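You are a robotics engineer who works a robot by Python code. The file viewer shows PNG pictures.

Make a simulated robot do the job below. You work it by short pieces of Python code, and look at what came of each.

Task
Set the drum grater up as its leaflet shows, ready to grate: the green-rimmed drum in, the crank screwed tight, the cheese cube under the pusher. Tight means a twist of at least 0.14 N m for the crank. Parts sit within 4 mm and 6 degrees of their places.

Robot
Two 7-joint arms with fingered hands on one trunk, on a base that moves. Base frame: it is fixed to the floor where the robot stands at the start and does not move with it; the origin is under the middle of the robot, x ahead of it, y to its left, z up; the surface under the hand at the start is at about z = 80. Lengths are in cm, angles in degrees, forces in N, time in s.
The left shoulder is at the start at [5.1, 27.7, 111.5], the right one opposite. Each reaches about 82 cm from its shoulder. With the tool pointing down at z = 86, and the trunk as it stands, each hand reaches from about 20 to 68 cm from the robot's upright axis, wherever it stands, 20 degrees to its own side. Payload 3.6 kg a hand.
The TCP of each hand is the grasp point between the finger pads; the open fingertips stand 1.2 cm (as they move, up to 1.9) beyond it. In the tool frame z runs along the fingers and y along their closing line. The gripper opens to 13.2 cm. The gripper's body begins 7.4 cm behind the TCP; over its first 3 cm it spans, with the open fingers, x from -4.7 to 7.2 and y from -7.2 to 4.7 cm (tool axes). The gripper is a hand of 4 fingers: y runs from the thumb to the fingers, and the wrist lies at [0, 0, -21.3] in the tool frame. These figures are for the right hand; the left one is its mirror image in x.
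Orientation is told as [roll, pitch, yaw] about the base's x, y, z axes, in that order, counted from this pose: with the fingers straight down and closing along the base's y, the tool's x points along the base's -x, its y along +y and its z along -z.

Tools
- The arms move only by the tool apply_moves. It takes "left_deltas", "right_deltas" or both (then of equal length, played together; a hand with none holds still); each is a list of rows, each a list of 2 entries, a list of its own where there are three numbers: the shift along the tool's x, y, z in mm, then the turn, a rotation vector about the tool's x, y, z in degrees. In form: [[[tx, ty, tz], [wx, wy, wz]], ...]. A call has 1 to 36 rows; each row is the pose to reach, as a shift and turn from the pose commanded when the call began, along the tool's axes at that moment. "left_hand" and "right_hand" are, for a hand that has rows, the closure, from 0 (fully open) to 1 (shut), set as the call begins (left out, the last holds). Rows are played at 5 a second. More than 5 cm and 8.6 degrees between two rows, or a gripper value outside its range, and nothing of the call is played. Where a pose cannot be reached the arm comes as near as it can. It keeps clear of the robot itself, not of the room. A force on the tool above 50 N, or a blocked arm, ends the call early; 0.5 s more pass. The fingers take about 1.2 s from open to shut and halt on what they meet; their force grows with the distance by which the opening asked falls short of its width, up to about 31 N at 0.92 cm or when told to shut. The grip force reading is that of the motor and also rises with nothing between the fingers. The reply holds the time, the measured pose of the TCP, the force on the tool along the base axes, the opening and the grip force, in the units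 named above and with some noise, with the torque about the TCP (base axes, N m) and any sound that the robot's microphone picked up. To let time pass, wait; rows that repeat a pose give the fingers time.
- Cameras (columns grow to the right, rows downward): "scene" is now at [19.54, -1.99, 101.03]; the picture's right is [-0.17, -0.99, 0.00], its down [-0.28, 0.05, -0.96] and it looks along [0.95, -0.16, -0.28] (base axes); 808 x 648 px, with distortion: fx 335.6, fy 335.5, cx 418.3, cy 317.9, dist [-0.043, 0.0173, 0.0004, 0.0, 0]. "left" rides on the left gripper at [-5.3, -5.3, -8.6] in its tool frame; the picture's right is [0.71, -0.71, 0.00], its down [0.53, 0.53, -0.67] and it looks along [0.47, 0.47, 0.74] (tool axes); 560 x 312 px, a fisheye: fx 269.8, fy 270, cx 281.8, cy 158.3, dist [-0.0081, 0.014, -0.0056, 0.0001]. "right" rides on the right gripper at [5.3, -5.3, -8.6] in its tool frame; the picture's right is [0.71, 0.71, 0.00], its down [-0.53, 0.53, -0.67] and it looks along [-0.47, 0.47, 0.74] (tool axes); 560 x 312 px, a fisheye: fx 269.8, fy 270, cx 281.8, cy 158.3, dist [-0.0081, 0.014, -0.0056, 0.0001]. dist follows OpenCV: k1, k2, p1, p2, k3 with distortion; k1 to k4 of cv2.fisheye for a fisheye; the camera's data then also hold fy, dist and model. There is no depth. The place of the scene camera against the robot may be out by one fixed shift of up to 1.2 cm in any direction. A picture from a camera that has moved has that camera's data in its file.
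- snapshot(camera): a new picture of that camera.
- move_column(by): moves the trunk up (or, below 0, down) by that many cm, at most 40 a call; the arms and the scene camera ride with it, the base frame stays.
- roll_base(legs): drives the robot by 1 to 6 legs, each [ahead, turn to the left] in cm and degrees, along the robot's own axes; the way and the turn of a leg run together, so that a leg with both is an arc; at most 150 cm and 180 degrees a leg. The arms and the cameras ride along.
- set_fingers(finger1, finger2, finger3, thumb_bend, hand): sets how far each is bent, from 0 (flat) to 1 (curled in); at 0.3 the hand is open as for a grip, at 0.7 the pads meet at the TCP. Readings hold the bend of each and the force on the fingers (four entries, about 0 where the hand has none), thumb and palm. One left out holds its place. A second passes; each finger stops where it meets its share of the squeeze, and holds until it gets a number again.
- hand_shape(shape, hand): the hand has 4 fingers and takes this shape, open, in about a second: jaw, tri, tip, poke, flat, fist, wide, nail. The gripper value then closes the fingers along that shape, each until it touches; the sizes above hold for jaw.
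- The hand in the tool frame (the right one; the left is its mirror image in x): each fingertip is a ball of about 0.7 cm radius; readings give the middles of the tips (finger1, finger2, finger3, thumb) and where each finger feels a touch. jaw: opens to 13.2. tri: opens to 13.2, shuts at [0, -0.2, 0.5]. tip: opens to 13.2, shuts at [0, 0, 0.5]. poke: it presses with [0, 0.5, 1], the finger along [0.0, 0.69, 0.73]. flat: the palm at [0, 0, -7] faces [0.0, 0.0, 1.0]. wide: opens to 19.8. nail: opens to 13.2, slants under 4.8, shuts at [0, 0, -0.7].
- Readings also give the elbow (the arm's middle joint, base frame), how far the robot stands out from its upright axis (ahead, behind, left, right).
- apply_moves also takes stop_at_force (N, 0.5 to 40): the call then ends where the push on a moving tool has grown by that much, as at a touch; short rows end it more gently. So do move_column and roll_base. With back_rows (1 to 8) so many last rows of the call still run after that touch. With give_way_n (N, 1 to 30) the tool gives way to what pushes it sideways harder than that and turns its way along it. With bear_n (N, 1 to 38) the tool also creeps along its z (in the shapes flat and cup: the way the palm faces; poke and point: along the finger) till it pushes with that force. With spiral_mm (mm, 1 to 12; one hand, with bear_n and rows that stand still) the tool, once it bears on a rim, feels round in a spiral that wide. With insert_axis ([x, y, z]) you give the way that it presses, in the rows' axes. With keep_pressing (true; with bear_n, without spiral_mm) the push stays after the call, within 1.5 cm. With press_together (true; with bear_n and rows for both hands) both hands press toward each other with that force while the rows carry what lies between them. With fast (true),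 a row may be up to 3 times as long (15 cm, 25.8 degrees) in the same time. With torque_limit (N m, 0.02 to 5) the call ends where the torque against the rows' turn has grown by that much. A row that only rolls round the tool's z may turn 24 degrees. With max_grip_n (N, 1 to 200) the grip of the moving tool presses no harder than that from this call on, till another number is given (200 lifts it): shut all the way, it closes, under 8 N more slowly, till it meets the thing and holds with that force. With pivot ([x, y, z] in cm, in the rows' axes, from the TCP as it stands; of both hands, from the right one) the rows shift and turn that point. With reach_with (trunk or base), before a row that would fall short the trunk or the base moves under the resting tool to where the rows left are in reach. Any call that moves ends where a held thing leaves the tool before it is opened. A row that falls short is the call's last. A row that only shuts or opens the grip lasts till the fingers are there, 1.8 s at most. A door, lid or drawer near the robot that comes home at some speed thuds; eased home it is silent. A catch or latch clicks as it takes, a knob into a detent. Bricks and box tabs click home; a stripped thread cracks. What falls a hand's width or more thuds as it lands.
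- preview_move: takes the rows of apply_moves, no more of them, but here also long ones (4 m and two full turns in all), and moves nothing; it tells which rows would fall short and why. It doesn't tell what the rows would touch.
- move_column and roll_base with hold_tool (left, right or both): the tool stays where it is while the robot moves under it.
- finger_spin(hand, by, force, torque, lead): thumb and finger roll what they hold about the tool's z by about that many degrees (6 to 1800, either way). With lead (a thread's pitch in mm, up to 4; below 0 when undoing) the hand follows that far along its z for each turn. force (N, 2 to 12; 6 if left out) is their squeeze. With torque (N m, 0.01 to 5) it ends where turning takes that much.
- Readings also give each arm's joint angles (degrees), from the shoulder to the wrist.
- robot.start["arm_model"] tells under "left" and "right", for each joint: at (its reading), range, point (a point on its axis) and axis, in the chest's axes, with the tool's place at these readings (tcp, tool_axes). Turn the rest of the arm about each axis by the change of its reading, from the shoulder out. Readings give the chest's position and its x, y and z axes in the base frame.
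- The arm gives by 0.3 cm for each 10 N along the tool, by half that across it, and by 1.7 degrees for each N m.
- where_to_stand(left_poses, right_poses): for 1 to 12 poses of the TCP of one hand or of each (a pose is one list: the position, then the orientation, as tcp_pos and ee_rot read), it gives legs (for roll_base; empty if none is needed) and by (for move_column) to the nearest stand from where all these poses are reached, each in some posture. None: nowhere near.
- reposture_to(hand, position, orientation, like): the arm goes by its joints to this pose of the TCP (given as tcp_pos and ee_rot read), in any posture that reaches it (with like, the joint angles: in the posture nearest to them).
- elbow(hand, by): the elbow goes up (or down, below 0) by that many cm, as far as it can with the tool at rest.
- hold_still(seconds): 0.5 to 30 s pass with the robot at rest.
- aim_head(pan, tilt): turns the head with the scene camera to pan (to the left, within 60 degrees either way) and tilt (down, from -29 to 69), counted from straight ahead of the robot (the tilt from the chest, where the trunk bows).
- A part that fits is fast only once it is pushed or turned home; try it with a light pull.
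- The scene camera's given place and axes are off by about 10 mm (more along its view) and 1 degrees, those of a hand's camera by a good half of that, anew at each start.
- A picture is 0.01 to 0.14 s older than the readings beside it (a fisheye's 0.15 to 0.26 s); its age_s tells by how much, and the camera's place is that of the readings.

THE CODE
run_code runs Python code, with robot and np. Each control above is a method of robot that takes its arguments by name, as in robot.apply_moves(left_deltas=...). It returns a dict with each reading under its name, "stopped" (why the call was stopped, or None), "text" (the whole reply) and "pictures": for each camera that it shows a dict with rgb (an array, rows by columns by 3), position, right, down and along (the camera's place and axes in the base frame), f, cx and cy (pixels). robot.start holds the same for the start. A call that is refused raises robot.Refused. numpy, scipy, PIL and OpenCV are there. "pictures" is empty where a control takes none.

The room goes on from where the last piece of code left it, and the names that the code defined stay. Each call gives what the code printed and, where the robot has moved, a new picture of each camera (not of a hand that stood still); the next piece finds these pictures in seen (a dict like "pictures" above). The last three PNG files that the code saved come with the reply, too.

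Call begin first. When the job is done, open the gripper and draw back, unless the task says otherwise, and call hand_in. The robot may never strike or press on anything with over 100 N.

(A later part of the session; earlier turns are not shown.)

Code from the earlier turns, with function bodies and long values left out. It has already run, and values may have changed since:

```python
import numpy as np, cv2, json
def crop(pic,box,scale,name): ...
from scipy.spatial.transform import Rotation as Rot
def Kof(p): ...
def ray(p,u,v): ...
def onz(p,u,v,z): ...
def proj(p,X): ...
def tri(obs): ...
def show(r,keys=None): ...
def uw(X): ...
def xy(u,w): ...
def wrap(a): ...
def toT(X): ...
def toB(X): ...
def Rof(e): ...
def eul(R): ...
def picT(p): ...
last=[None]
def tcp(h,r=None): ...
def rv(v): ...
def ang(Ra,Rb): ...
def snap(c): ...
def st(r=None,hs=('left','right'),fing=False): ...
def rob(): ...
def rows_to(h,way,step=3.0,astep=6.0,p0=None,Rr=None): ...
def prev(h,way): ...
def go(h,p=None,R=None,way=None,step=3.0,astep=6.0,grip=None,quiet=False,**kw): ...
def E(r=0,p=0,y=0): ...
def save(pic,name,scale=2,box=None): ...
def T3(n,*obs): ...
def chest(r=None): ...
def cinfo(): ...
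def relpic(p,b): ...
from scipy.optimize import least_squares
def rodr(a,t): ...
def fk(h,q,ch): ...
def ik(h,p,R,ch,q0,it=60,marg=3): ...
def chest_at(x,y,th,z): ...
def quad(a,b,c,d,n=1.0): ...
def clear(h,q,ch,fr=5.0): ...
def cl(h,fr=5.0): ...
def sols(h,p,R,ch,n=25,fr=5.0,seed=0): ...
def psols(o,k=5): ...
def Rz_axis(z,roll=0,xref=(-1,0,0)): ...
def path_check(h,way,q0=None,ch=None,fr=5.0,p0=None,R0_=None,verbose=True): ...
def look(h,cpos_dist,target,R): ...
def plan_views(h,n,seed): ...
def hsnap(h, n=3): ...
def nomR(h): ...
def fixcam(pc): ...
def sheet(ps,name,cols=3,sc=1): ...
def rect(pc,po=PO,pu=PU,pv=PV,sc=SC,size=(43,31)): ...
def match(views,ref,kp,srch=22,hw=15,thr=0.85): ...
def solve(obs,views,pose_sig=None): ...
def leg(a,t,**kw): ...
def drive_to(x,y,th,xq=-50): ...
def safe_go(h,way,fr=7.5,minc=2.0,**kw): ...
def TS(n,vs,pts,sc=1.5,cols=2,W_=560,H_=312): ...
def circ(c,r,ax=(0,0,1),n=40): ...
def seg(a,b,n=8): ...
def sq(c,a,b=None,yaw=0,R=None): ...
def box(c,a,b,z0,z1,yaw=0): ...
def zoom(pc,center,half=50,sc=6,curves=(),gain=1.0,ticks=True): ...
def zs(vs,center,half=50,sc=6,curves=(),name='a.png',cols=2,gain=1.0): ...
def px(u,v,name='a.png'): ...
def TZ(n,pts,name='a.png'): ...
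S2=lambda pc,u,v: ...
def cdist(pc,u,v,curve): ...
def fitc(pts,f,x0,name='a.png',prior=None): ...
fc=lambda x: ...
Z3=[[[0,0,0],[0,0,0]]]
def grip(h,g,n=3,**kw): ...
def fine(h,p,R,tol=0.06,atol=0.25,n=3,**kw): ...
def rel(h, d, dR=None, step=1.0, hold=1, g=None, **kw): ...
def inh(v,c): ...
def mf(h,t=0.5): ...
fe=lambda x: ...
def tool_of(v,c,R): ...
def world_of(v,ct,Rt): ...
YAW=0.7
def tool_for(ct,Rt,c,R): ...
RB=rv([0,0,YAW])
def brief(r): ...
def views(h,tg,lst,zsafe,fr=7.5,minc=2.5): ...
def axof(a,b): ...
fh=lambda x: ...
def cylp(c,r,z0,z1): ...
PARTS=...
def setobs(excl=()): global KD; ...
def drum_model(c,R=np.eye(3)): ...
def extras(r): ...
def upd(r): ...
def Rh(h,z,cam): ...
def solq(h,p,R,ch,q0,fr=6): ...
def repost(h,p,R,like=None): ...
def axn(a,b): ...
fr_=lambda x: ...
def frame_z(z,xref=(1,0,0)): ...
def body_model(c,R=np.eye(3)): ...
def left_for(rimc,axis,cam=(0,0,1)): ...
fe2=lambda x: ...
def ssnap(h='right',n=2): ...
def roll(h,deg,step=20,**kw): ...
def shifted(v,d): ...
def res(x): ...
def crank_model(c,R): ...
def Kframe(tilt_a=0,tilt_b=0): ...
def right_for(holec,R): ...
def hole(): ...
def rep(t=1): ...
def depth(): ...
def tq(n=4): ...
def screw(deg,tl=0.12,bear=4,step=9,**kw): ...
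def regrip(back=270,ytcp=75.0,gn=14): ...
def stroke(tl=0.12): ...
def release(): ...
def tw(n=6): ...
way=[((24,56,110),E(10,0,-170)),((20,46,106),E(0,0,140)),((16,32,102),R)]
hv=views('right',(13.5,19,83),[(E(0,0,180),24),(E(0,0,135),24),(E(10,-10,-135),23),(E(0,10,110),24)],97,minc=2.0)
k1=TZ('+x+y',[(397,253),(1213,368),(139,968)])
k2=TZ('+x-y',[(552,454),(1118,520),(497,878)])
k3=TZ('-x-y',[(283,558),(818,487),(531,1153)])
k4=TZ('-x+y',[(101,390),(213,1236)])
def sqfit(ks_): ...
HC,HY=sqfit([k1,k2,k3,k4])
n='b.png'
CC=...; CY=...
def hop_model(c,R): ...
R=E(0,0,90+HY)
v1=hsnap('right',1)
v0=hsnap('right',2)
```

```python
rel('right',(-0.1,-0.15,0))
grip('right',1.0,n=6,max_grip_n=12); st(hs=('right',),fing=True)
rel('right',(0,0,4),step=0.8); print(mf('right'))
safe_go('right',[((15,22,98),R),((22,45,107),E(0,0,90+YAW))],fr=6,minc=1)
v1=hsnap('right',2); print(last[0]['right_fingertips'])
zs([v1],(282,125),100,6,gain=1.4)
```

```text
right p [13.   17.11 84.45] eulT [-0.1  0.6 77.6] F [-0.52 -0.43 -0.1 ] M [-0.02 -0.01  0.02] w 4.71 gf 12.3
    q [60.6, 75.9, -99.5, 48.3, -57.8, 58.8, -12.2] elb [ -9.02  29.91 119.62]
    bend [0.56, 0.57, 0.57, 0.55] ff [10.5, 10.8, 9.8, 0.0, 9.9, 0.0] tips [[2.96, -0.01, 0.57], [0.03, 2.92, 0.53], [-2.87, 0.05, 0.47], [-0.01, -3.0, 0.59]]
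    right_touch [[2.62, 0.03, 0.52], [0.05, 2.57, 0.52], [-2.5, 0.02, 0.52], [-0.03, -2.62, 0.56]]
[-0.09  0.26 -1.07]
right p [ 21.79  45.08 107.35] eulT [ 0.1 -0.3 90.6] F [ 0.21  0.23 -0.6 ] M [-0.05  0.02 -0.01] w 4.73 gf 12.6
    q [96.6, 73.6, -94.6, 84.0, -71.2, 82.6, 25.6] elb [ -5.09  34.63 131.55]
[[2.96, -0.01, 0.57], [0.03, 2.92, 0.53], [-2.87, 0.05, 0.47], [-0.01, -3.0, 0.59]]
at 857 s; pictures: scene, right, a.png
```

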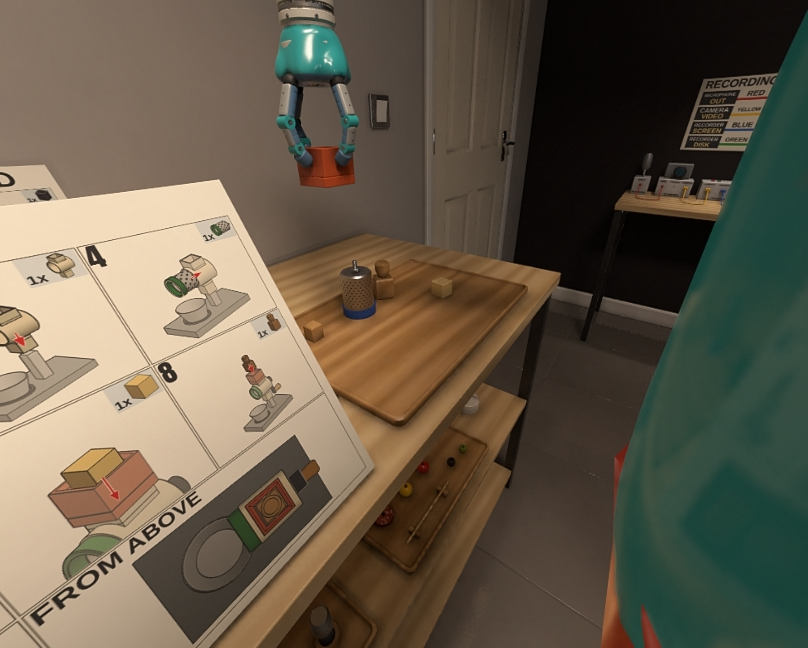

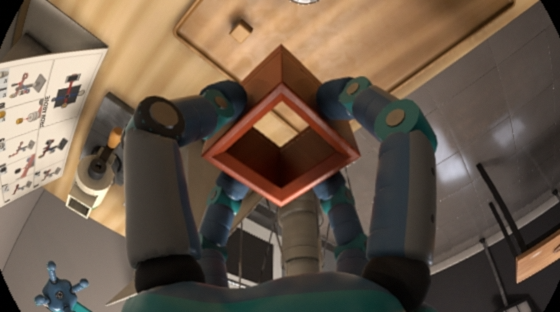

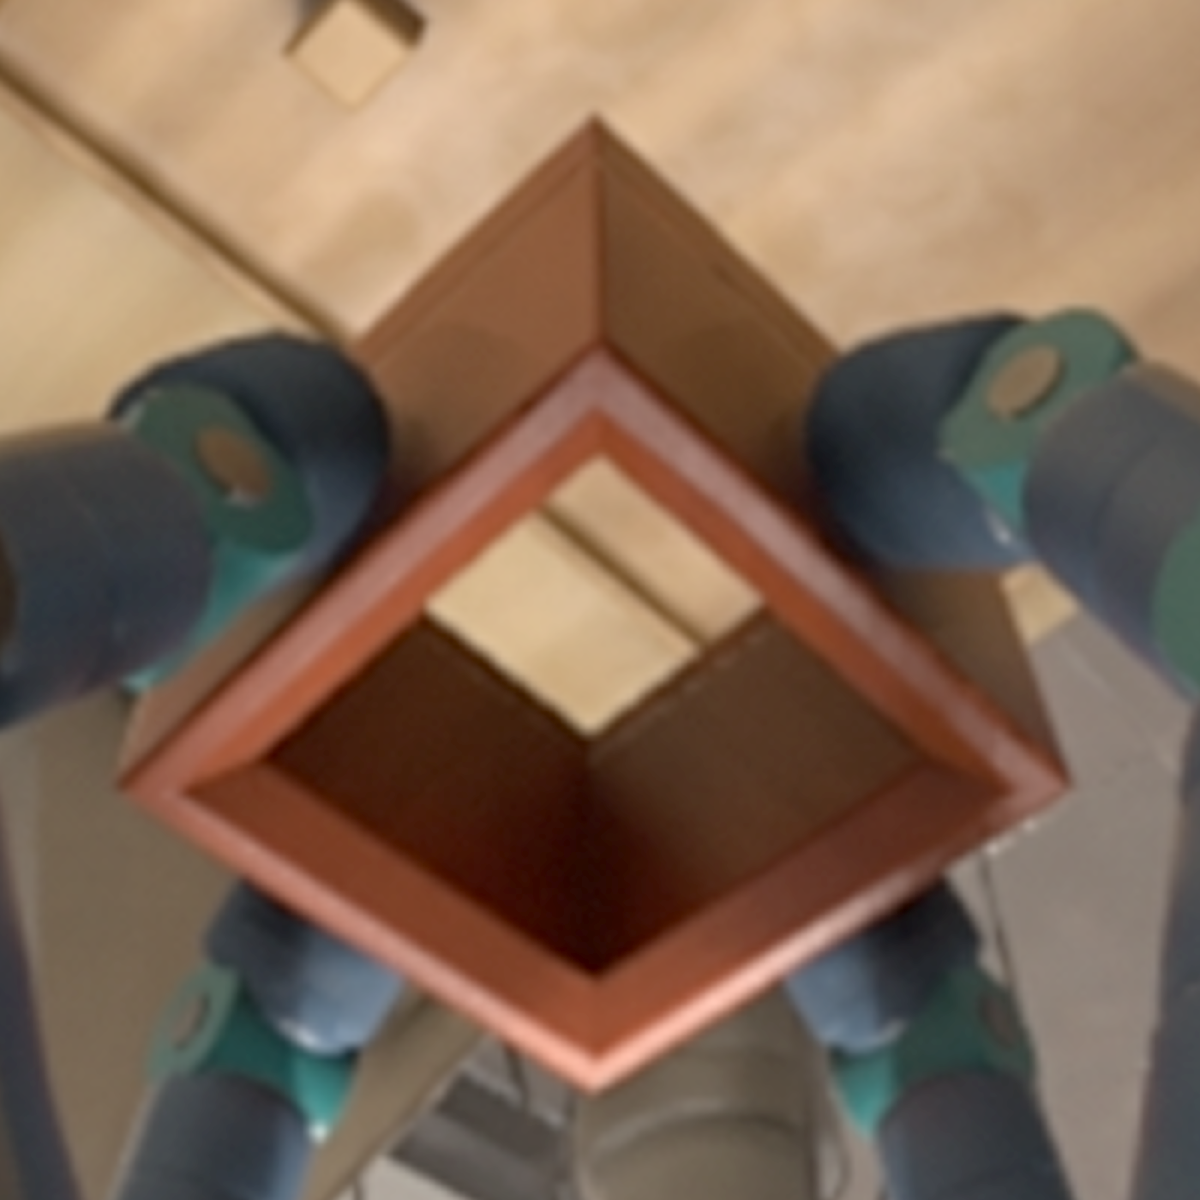

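```python
def pnp(pts,obj,c0,R0_,name='a.png',pr=(1,1,1,3,3,5)):
    ob=[px(u,v,name) for u,v in pts]; obj=np.array(obj,float)
    def res(x):
        R=rv(x[3:])@R0_; return np.r_[np.concatenate([proj(o[0],np.array(c0)+x[:3]+R@P_)[0]-o[1:] for o,P_ in zip(ob,obj)])/0.5,x/np.array(pr)]
    r_=least_squares(res,np.zeros(6)); x=r_.x; print('pnp',x,'rms',(np.sqrt(np.mean(r_.fun[:-6]**2))*.5).round(2)); return np.array(c0)+x[:3],rv(x[3:])@R0_
c,Rr=pnp([(603,336),(596,110),(116,787),(1073,787),(594,1098)],[(2.5,-2.5,0),(2.5,-2.5,-4.35),(2.5,2.5,0),(-2.5,-2.5,0),(-2.5,2.5,0)],v1['tp']+[0,0,.75],rv([0,0,YAW]),pr=(.3,.3,.3,1,1,3))
Ht=tool_of(v1,c,Rr); print(Ht[0],Rot.from_matrix(E(0,0,90)@Ht[1]).as_rotvec(degrees=True))
BC3=np.array([29.33,80.62,98.0])
pH,RH_=tool_for(*Ht,BC3+[0,0,4.35+2.0],RB); print(pH,eul(RH_))
safe_go('right',[((28,62,107),RH_),((29.3,74,106),RH_)],fr=6,minc=1.5,step=2.5)
RLv=Rh('left',(0,-1,0.25),(0,0,1))
safe_go('left',[((29.3,95,99.5),RLv)],fr=6.5,step=2,minc=1.5)
v1=hsnap('right',2); v2=hsnap('left',2)
zs([v1,v2],BC3+[0,0,0.5],80,4.2,gain=1.2,curves=[body_model(BC3,RB)[:2],hop_model(*world_of(v1,*Ht))])
```

```text
pnp [ 0.16 -0.19  0.05  1.05  0.32 -0.21] rms 0.36
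[ 0.19 -0.16 -0.8 ] [ 0.75  0.31 -0.21]
[ 29.17  80.79 103.54] [-0.31  0.75 90.91]
right p [ 29.35  74.09 105.82] eulT [-0.1  0.9 90.7] F [-0.64  0.29 -0.9 ] M [ 0.02 -0.02 -0.02] w 4.69 gf 11.9
    q [101.9, 26.3, -92.4, 51.3, -69.3, 85.0, 41.7] elb [  6.12  57.18 128.88]
left p [29.46 94.87 99.5 ] eulT [-109.7  -43.3   13.7] F [ 1.36 -0.39  0.6 ] M [-0.04 -0.01  0.02] w 8.43 gf 0.0
    q [59.1, 19.4, -51.7, 18.3, -9.7, 89.2, -158.7] elb [  3.34 115.88 107.07]
at 864 s; pictures: scene, right, left, a.png
```

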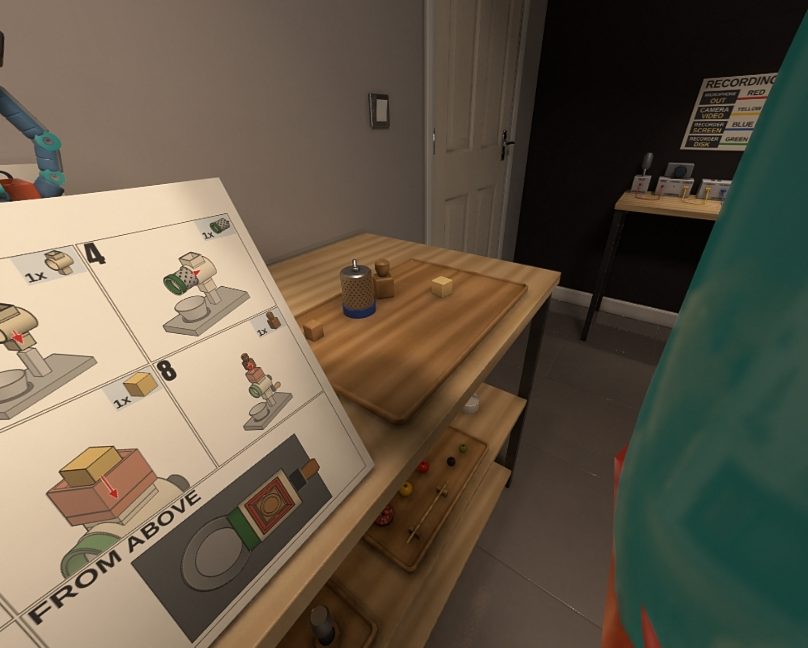

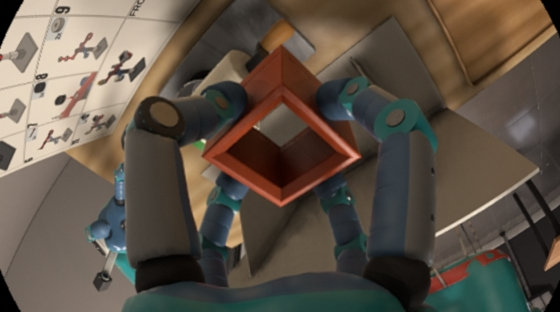

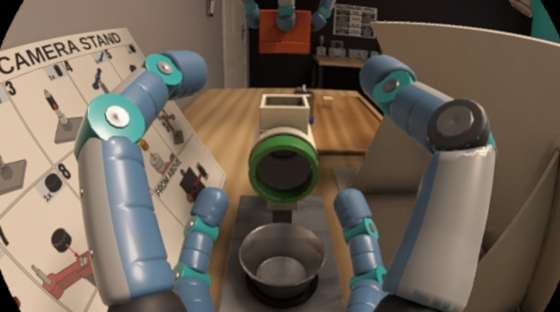

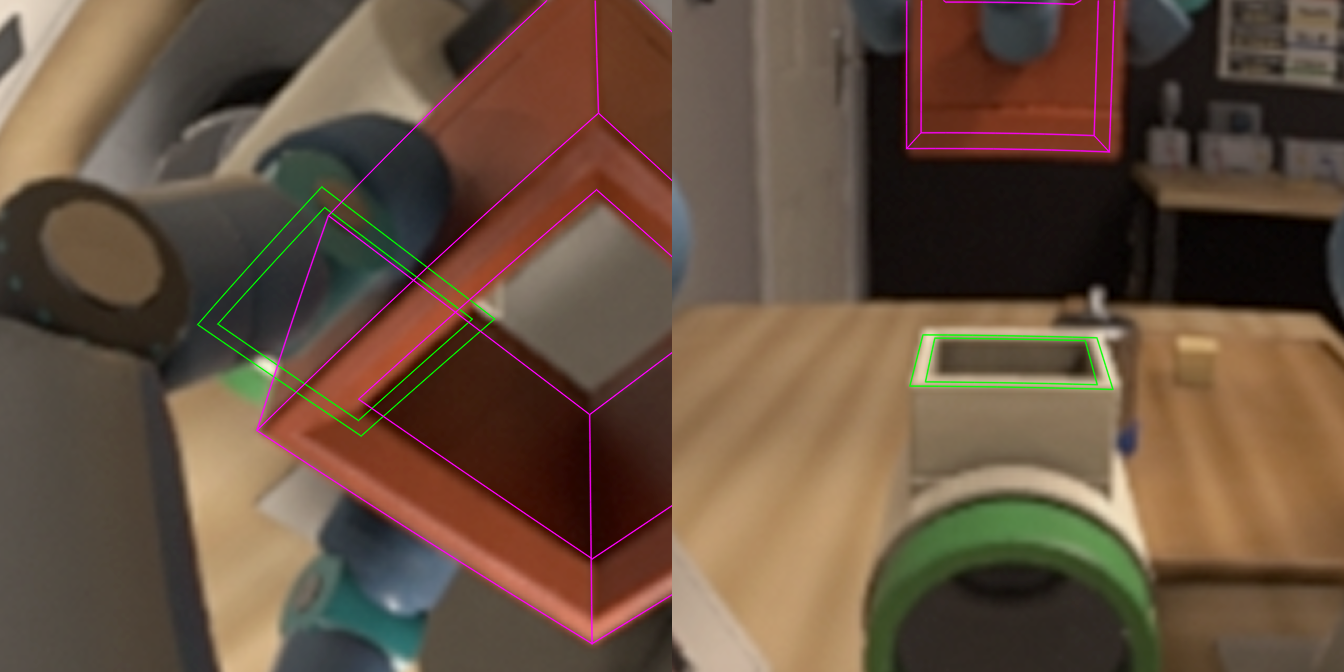

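```python
pH,RH_=tool_for(*Ht,BC3+[0,0,4.35+0.7],RB)
safe_go('right',[(pH+[0,0,2.5],RH_),(pH,RH_)],fr=6,minc=1.0,step=1.2); fine('right',pH,RH_,n=4); print(tcp('right')[0]-pH,cl('right',6))
v1=hsnap('right',2); v2=hsnap('left',2)
zs([v1,v2],lambda v:BC3+[0,0,1.5] if v['h']=='left' else (282,110),70,4.8,gain=1.2,curves=[body_model(BC3,RB)[:2],hop_model(*world_of(v1,*Ht))])
```

```text
right p [ 29.17  80.72 102.33] eulT [-0.6  0.7 91.1] F [-0.29  0.57 -0.7 ] M [ 0.03 -0.01 -0.03] w 4.67 gf 12.3
    q [100.2, 13.6, -92.5, 39.3, -70.1, 83.5, 41.6] elb [  6.    63.54 125.97]
[ 0.04 -0.02  0.08] {'up': 15.3, 'fore': 13.2, 'hand': 8.8, 'cam': 11.4, 'fing': 4.0}
at 872 s; pictures: scene, right, a.png
```

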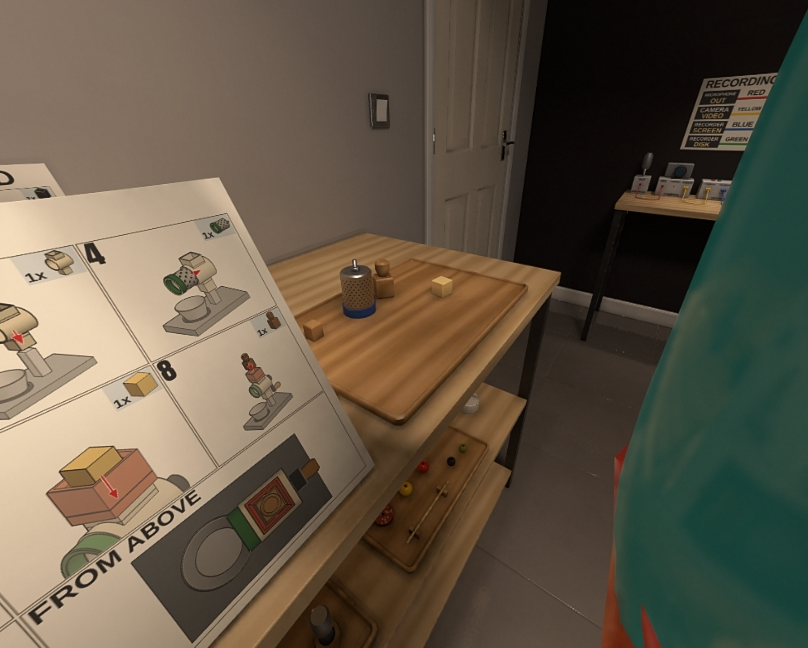

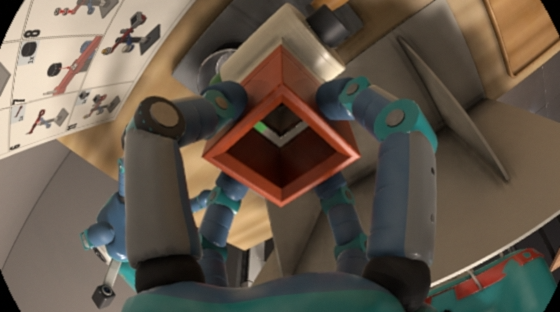

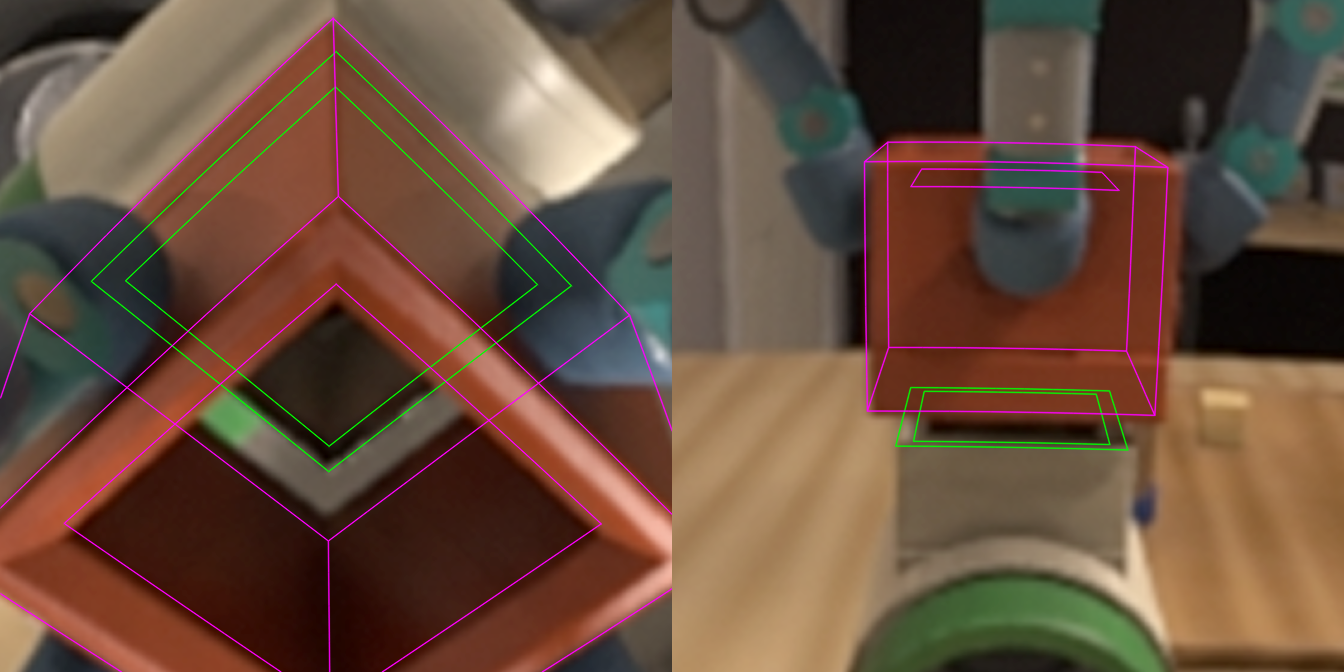

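```python
rel('right',(0.0,0.12,0)); fR0=mf('right',1); print(tcp('right')[0],fR0)
r=rel('right',(0,0,-2.2),step=0.1,stop_at_force=3); st(hs=('right',)); print(mf('right',1)-fR0,'bottom z',world_of(dict(tp=tcp('right')[0],tR=tcp('right')[1]),*Ht)[0]-[0,0,4.35])
v1=hsnap('right',2); v2=hsnap('left',2)
zs([v1,v2],lambda v:BC3+[0,0,1.0] if v['h']=='left' else (282,110),70,4.8,gain=1.2,curves=[body_model(BC3,RB)[:2]])
```

```text
[ 29.3   80.9  102.39] [ 0.18  0.16 -0.75]
  * NOTE stopped in row 11 (right hand) : the force on the tool changed by as much as was asked; the commanded pose now lies on the row's line, as far along as the tool got
STOPPED: stopped in row 11 (right hand): the force on the tool changed by as much as was asked; the commanded pose now lies on the row's line, as far along as the tool got
right p [ 29.23  80.82 101.54] eulT [-0.3  0.7 91.3] F [ 0.56 -0.47 -0.5 ] M [-0.01 -0.03  0.01] w 4.76 gf 12.2
    q [99.6, 12.5, -92.6, 37.9, -70.2, 83.4, 41.1] elb [  5.71  63.97 125.44]
[-0.2  -0.6   0.08] bottom z [29.4  80.65 98.02]
at 879 s; pictures: scene, right, a.png
```

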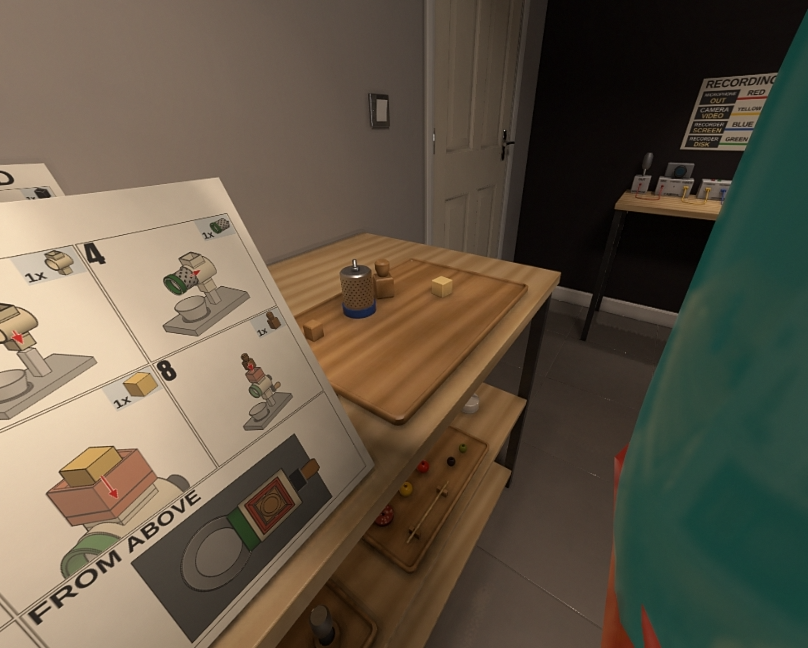

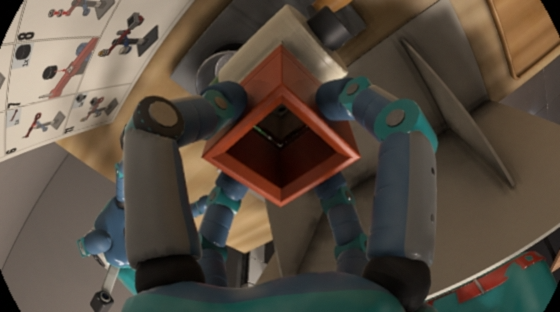

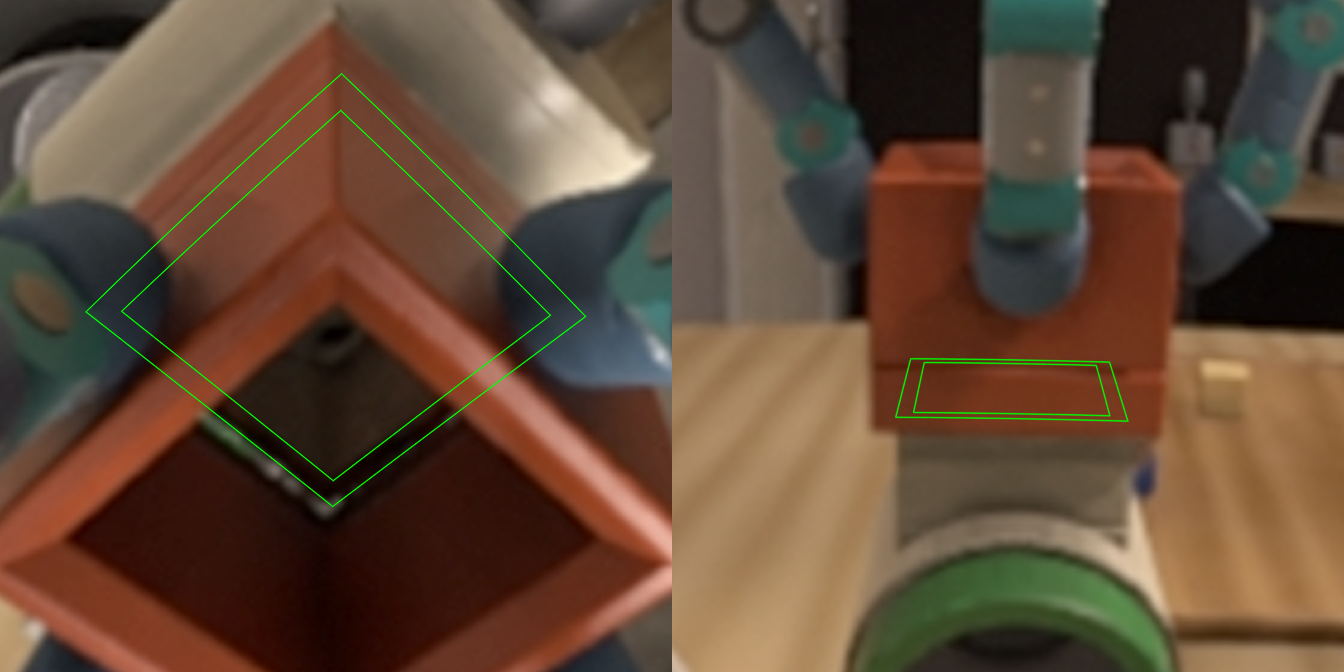

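```python
rel('right',(0,0,0.25)); rel('right',(0.0,-0.2,0)); print(tcp('right')[0])
r=rel('right',(0,0,-1.8),step=0.1,stop_at_force=3); st(hs=('right',)); print(mf('right',1)-fR0,'bottom z',world_of(dict(tp=tcp('right')[0],tR=tcp('right')[1]),*Ht)[0]-[0,0,4.35])
v1=hsnap('right',2); v2=hsnap('left',2)
zs([v1,v2],lambda v:BC3+[0,0,1.0] if v['h']=='left' else (282,110),70,4.8,gain=1.4,curves=[body_model(BC3,RB)[:2]])
```

```text
[ 29.27  80.72 101.78]
  * NOTE stopped in row 15 (right hand) : the force on the tool changed by as much as was asked; the commanded pose now lies on the row's line, as far along as the tool got
STOPPED: stopped in row 15 (right hand): the force on the tool changed by as much as was asked; the commanded pose now lies on the row's line, as far along as the tool got
right p [ 29.25  80.83 100.62] eulT [-0.3  0.6 91.3] F [-0.22 -0.01  0.8 ] M [ 0.   -0.02  0.02] w 4.81 gf 11.9
    q [98.7, 12.7, -92.8, 38.5, -70.6, 82.4, 41.3] elb [  6.    63.66 124.82]
[0.01 0.25 0.84] bottom z [29.42 80.65 97.09]
at 887 s; pictures: scene, right, a.png
```

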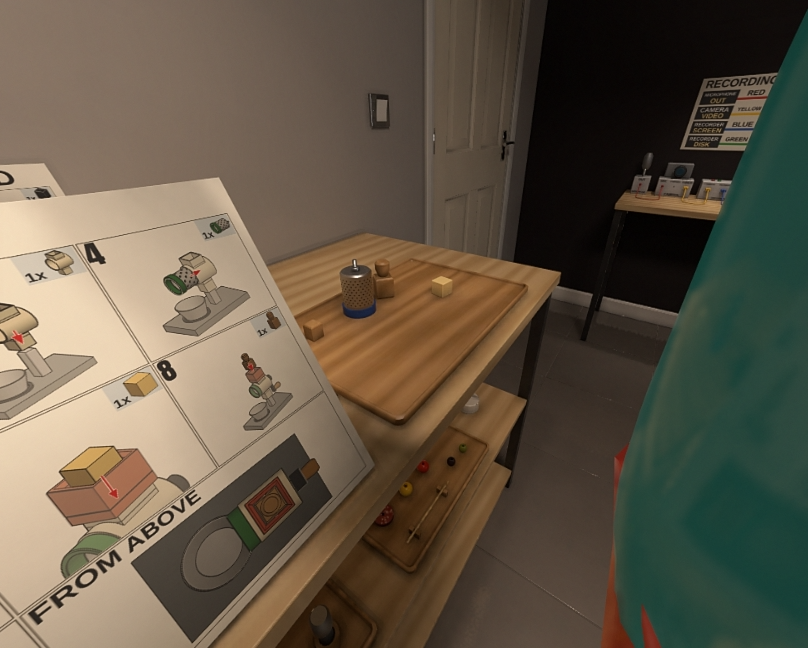

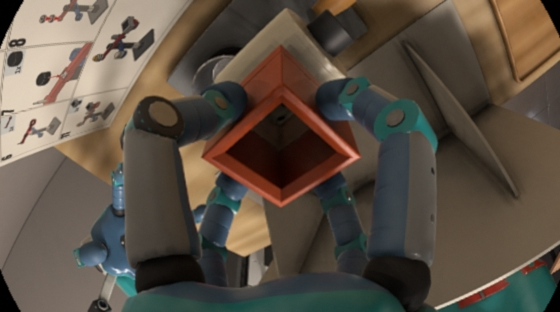

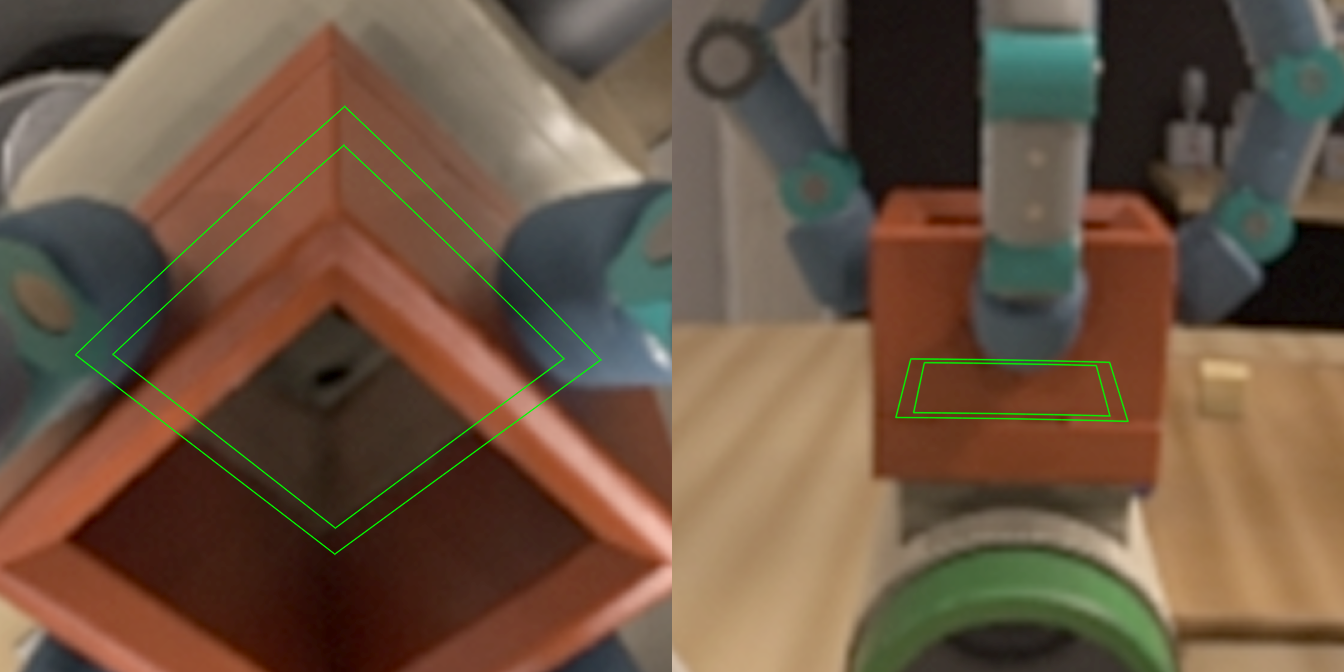

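```python
r=upd(robot.apply_moves(right_deltas=Z3*6,bear_n=6)); print(tcp('right')[0],mf('right')-fR0)
rel('right',(0,0,0.12))
grip('right',0.35,n=5); v0=hsnap('right',2)
rel('right',(0,0,4),step=1); v1=hsnap('right',2); v2=hsnap('left',2)
HC2=np.array([29.35,80.65,101.4])
zs([v0,v1,v2],HC2-[0,0,1],95,3.5,gain=1.3,curves=[hop_model(HC2,RB)])
```

```text
[ 29.29  80.62 100.44] [-0.36  0.76  6.06]
at 897 s; pictures: scene, right, a.png
```

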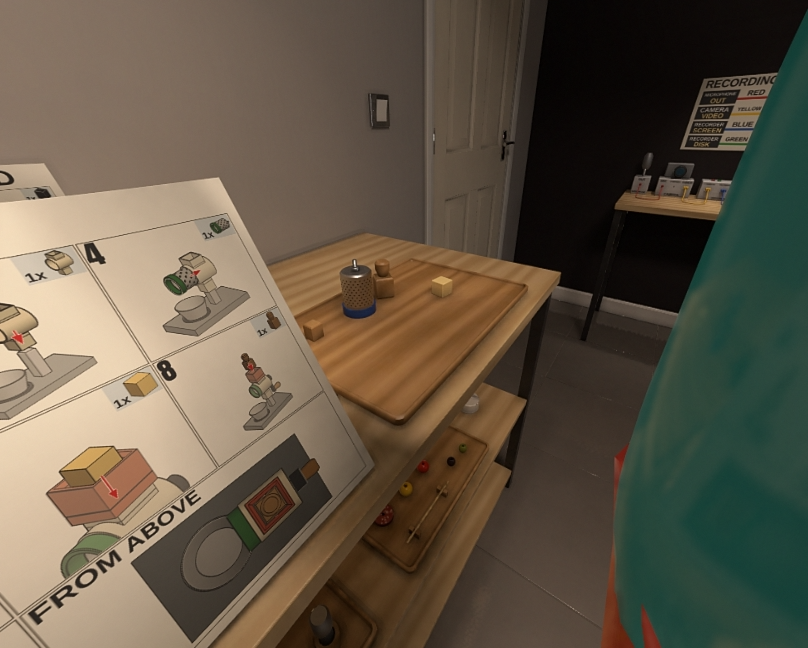

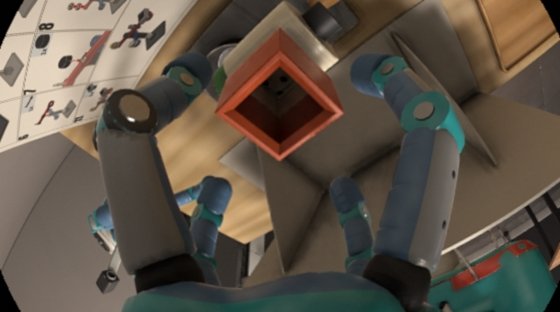

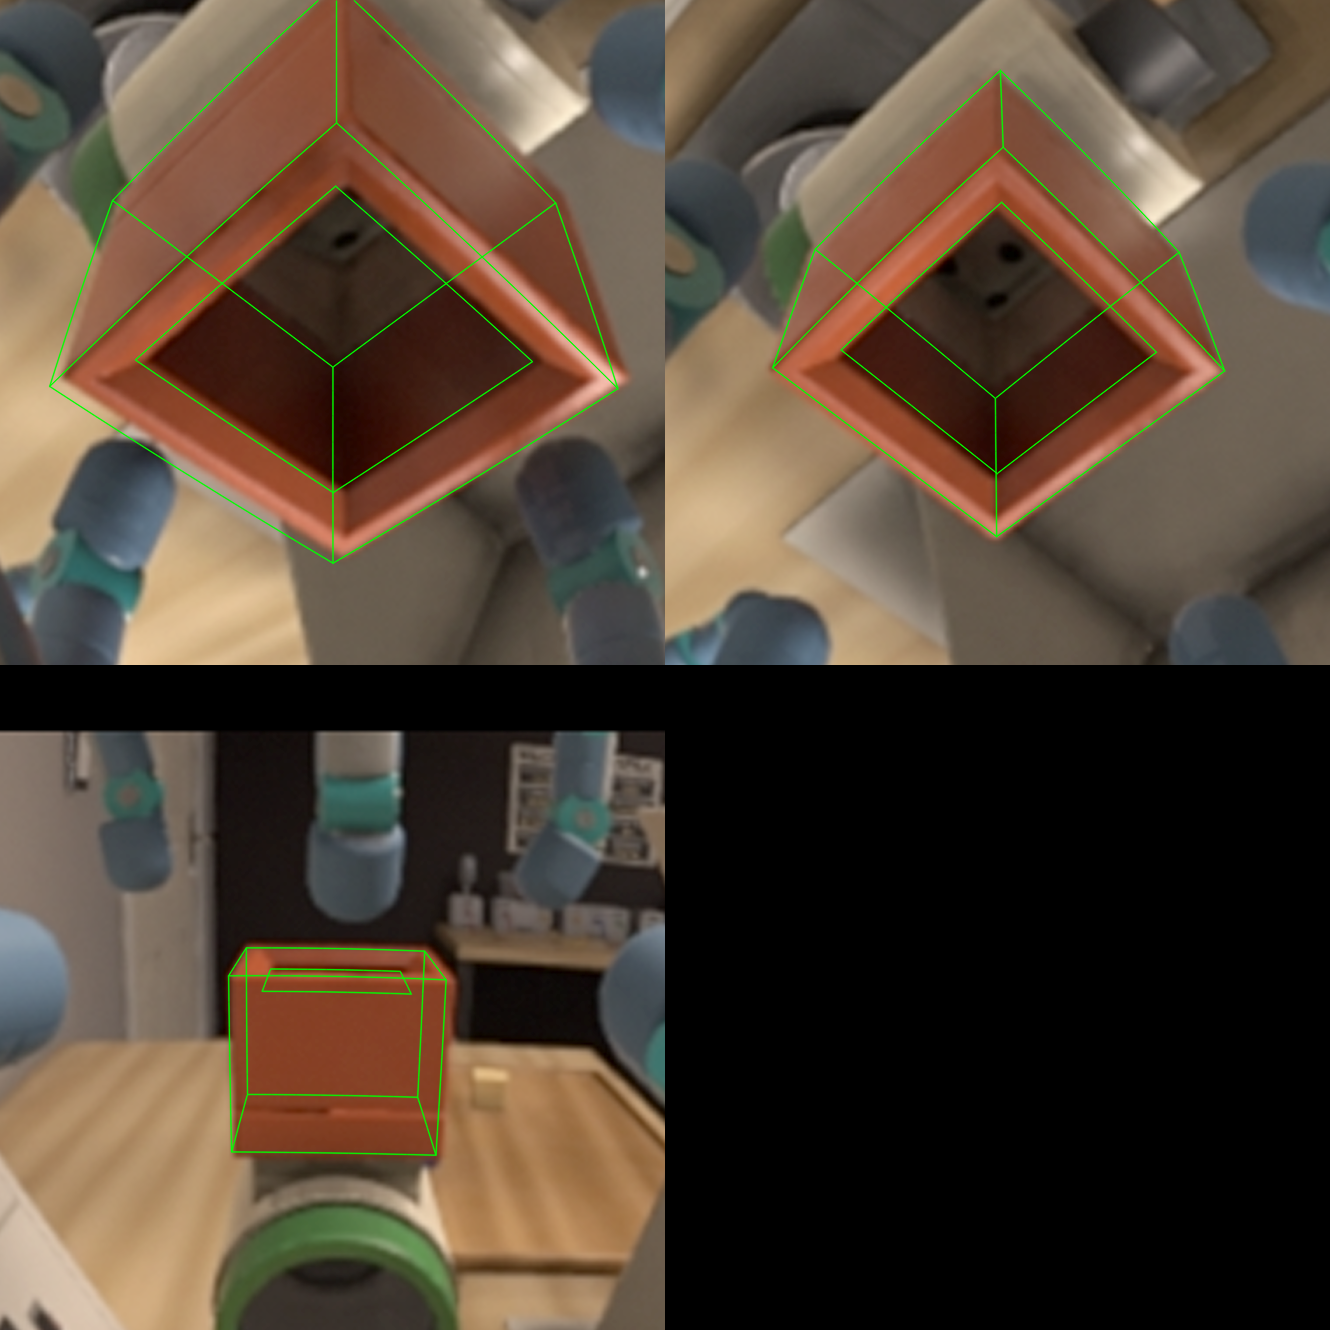

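```python
PARTS.pop('hopper'); PARTS['hop2']=cylp(HC2,3.3,97,101.4); setobs(('cheese',))
R=E(0,0,90+CY)
safe_go('right',[((29,72,108),None),((24,48,106),R),((CC[0],CC[1],96),R)],fr=6,minc=1.5,step=3,quiet=True)
grip('right',0.58)
go('right',(CC[0],CC[1],87.5),R,step=1.5,quiet=True); fine('right',(CC[0],CC[1],87),R); v1=hsnap('right',1)
go('right',(CC[0],CC[1],83.55),R,step=0.6,stop_at_force=3,quiet=True); fine('right',(CC[0],CC[1],83.55),R); st(hs=('right',)); v0=hsnap('right',2)
def cube_model(c,R,a=2.9,h=2.9):
    L=[sq((0,0,0),a),sq((0,0,-h),a)]+[seg((i*a/2,j*a/2,0),(i*a/2,j*a/2,-h)) for i in(1,-1) for j in (1,-1)]
    return [np.array(c)+l@R.T for l in L]
zs([v1,v0],(280,125),75,4.4,gain=1.2,curves=[cube_model(CC,rv([0,0,CY]))])
```

```text
right p [15.58 25.13 83.59] eulT [-0.   0.1 81.9] F [ 0.25 -0.66 -0.2 ] M [ 0.02 -0.03 -0.01] w 5.46 gf 0.0
    q [64.3, 75.5, -99.2, 63.3, -67.6, 55.4, 1.4] elb [ -8.24  30.67 120.29]
at 911 s; pictures: scene, right, a.png
```

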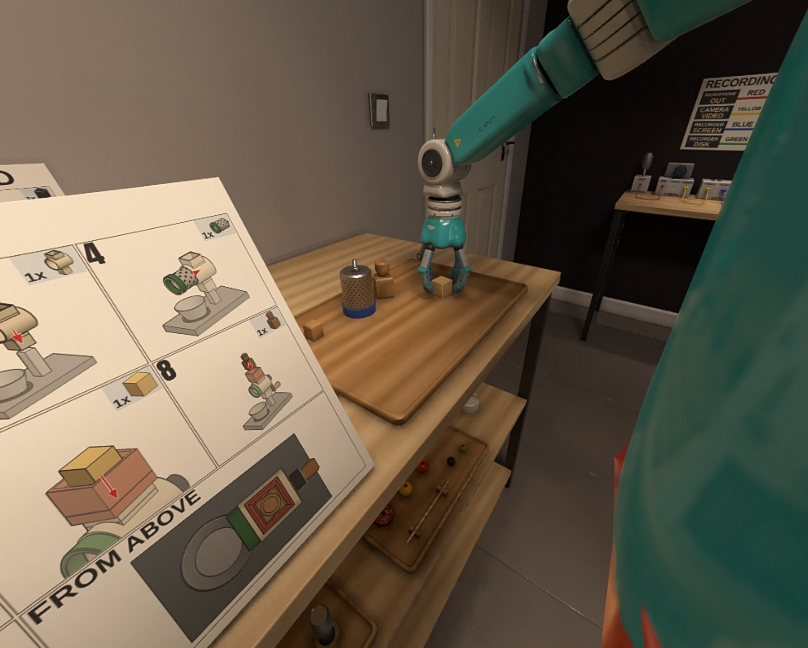

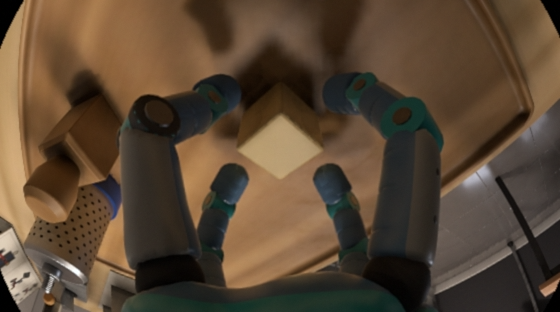

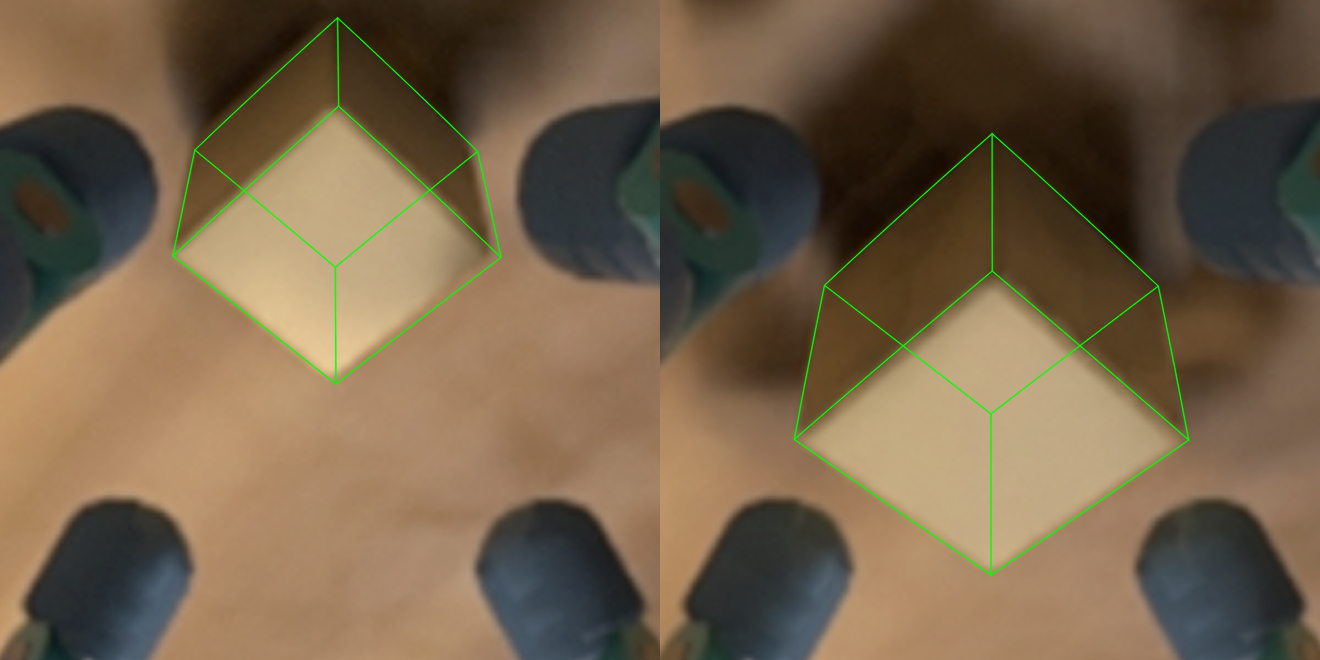

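```python
grip('right',1.0,n=8,max_grip_n=4); st(hs=('right',),fing=True)
rel('right',(0,0,3),step=0.6); v1=hsnap('right',1); st(hs=('right',),fing=True)
Ct=tool_of(v0,CC,rv([0,0,CY]))
zs([v1],(280,125),75,7,gain=1.2,curves=[cube_model(*world_of(v1,*Ct))])
```

```text
right p [15.59 25.12 83.59] eulT [-0.   0.1 81.9] F [-0.45 -0.02 -0.3 ] M [-0.02  0.01 -0.04] w 2.29 gf 4.2
    q [64.3, 75.5, -99.2, 63.3, -67.6, 55.4, 1.4] elb [ -8.24  30.67 120.29]
    bend [0.62, 0.61, 0.62, 0.64] ff [3.6, 4.2, 3.7, 0.1, 4.9, 0.1] tips [[1.89, 0.0, 0.56], [0.01, 2.15, 0.51], [-1.95, -0.05, 0.51], [0.05, -1.72, 0.56]]
    right_touch [[1.54, -0.04, 0.51], [0.02, 1.79, 0.57], [-1.47, 0.04, 0.47], [0.06, -1.23, 0.58]]
right p [15.57 24.99 86.48] eulT [-0.   0.1 81.9] F [-0.57 -0.29  0.2 ] M [-0.01  0.03  0.  ] w 2.29 gf 4.0
    q [67.3, 78.7, -98.9, 66.7, -68.7, 58.2, 2.9] elb [ -9.19  30.13 121.93]
    bend [0.62, 0.61, 0.62, 0.64] ff [3.4, 4.3, 3.8, 0.1, 5.0, 0.1] tips [[1.89, 0.0, 0.56], [0.01, 2.15, 0.51], [-1.95, -0.05, 0.51], [0.05, -1.72, 0.56]]
    right_touch [[1.45, 0.04, 0.53], [0.03, 1.79, 0.55], [-1.47, -0.01, 0.59], [0.07, -1.19, 0.62]]
at 915 s; pictures: scene, right, a.png
```

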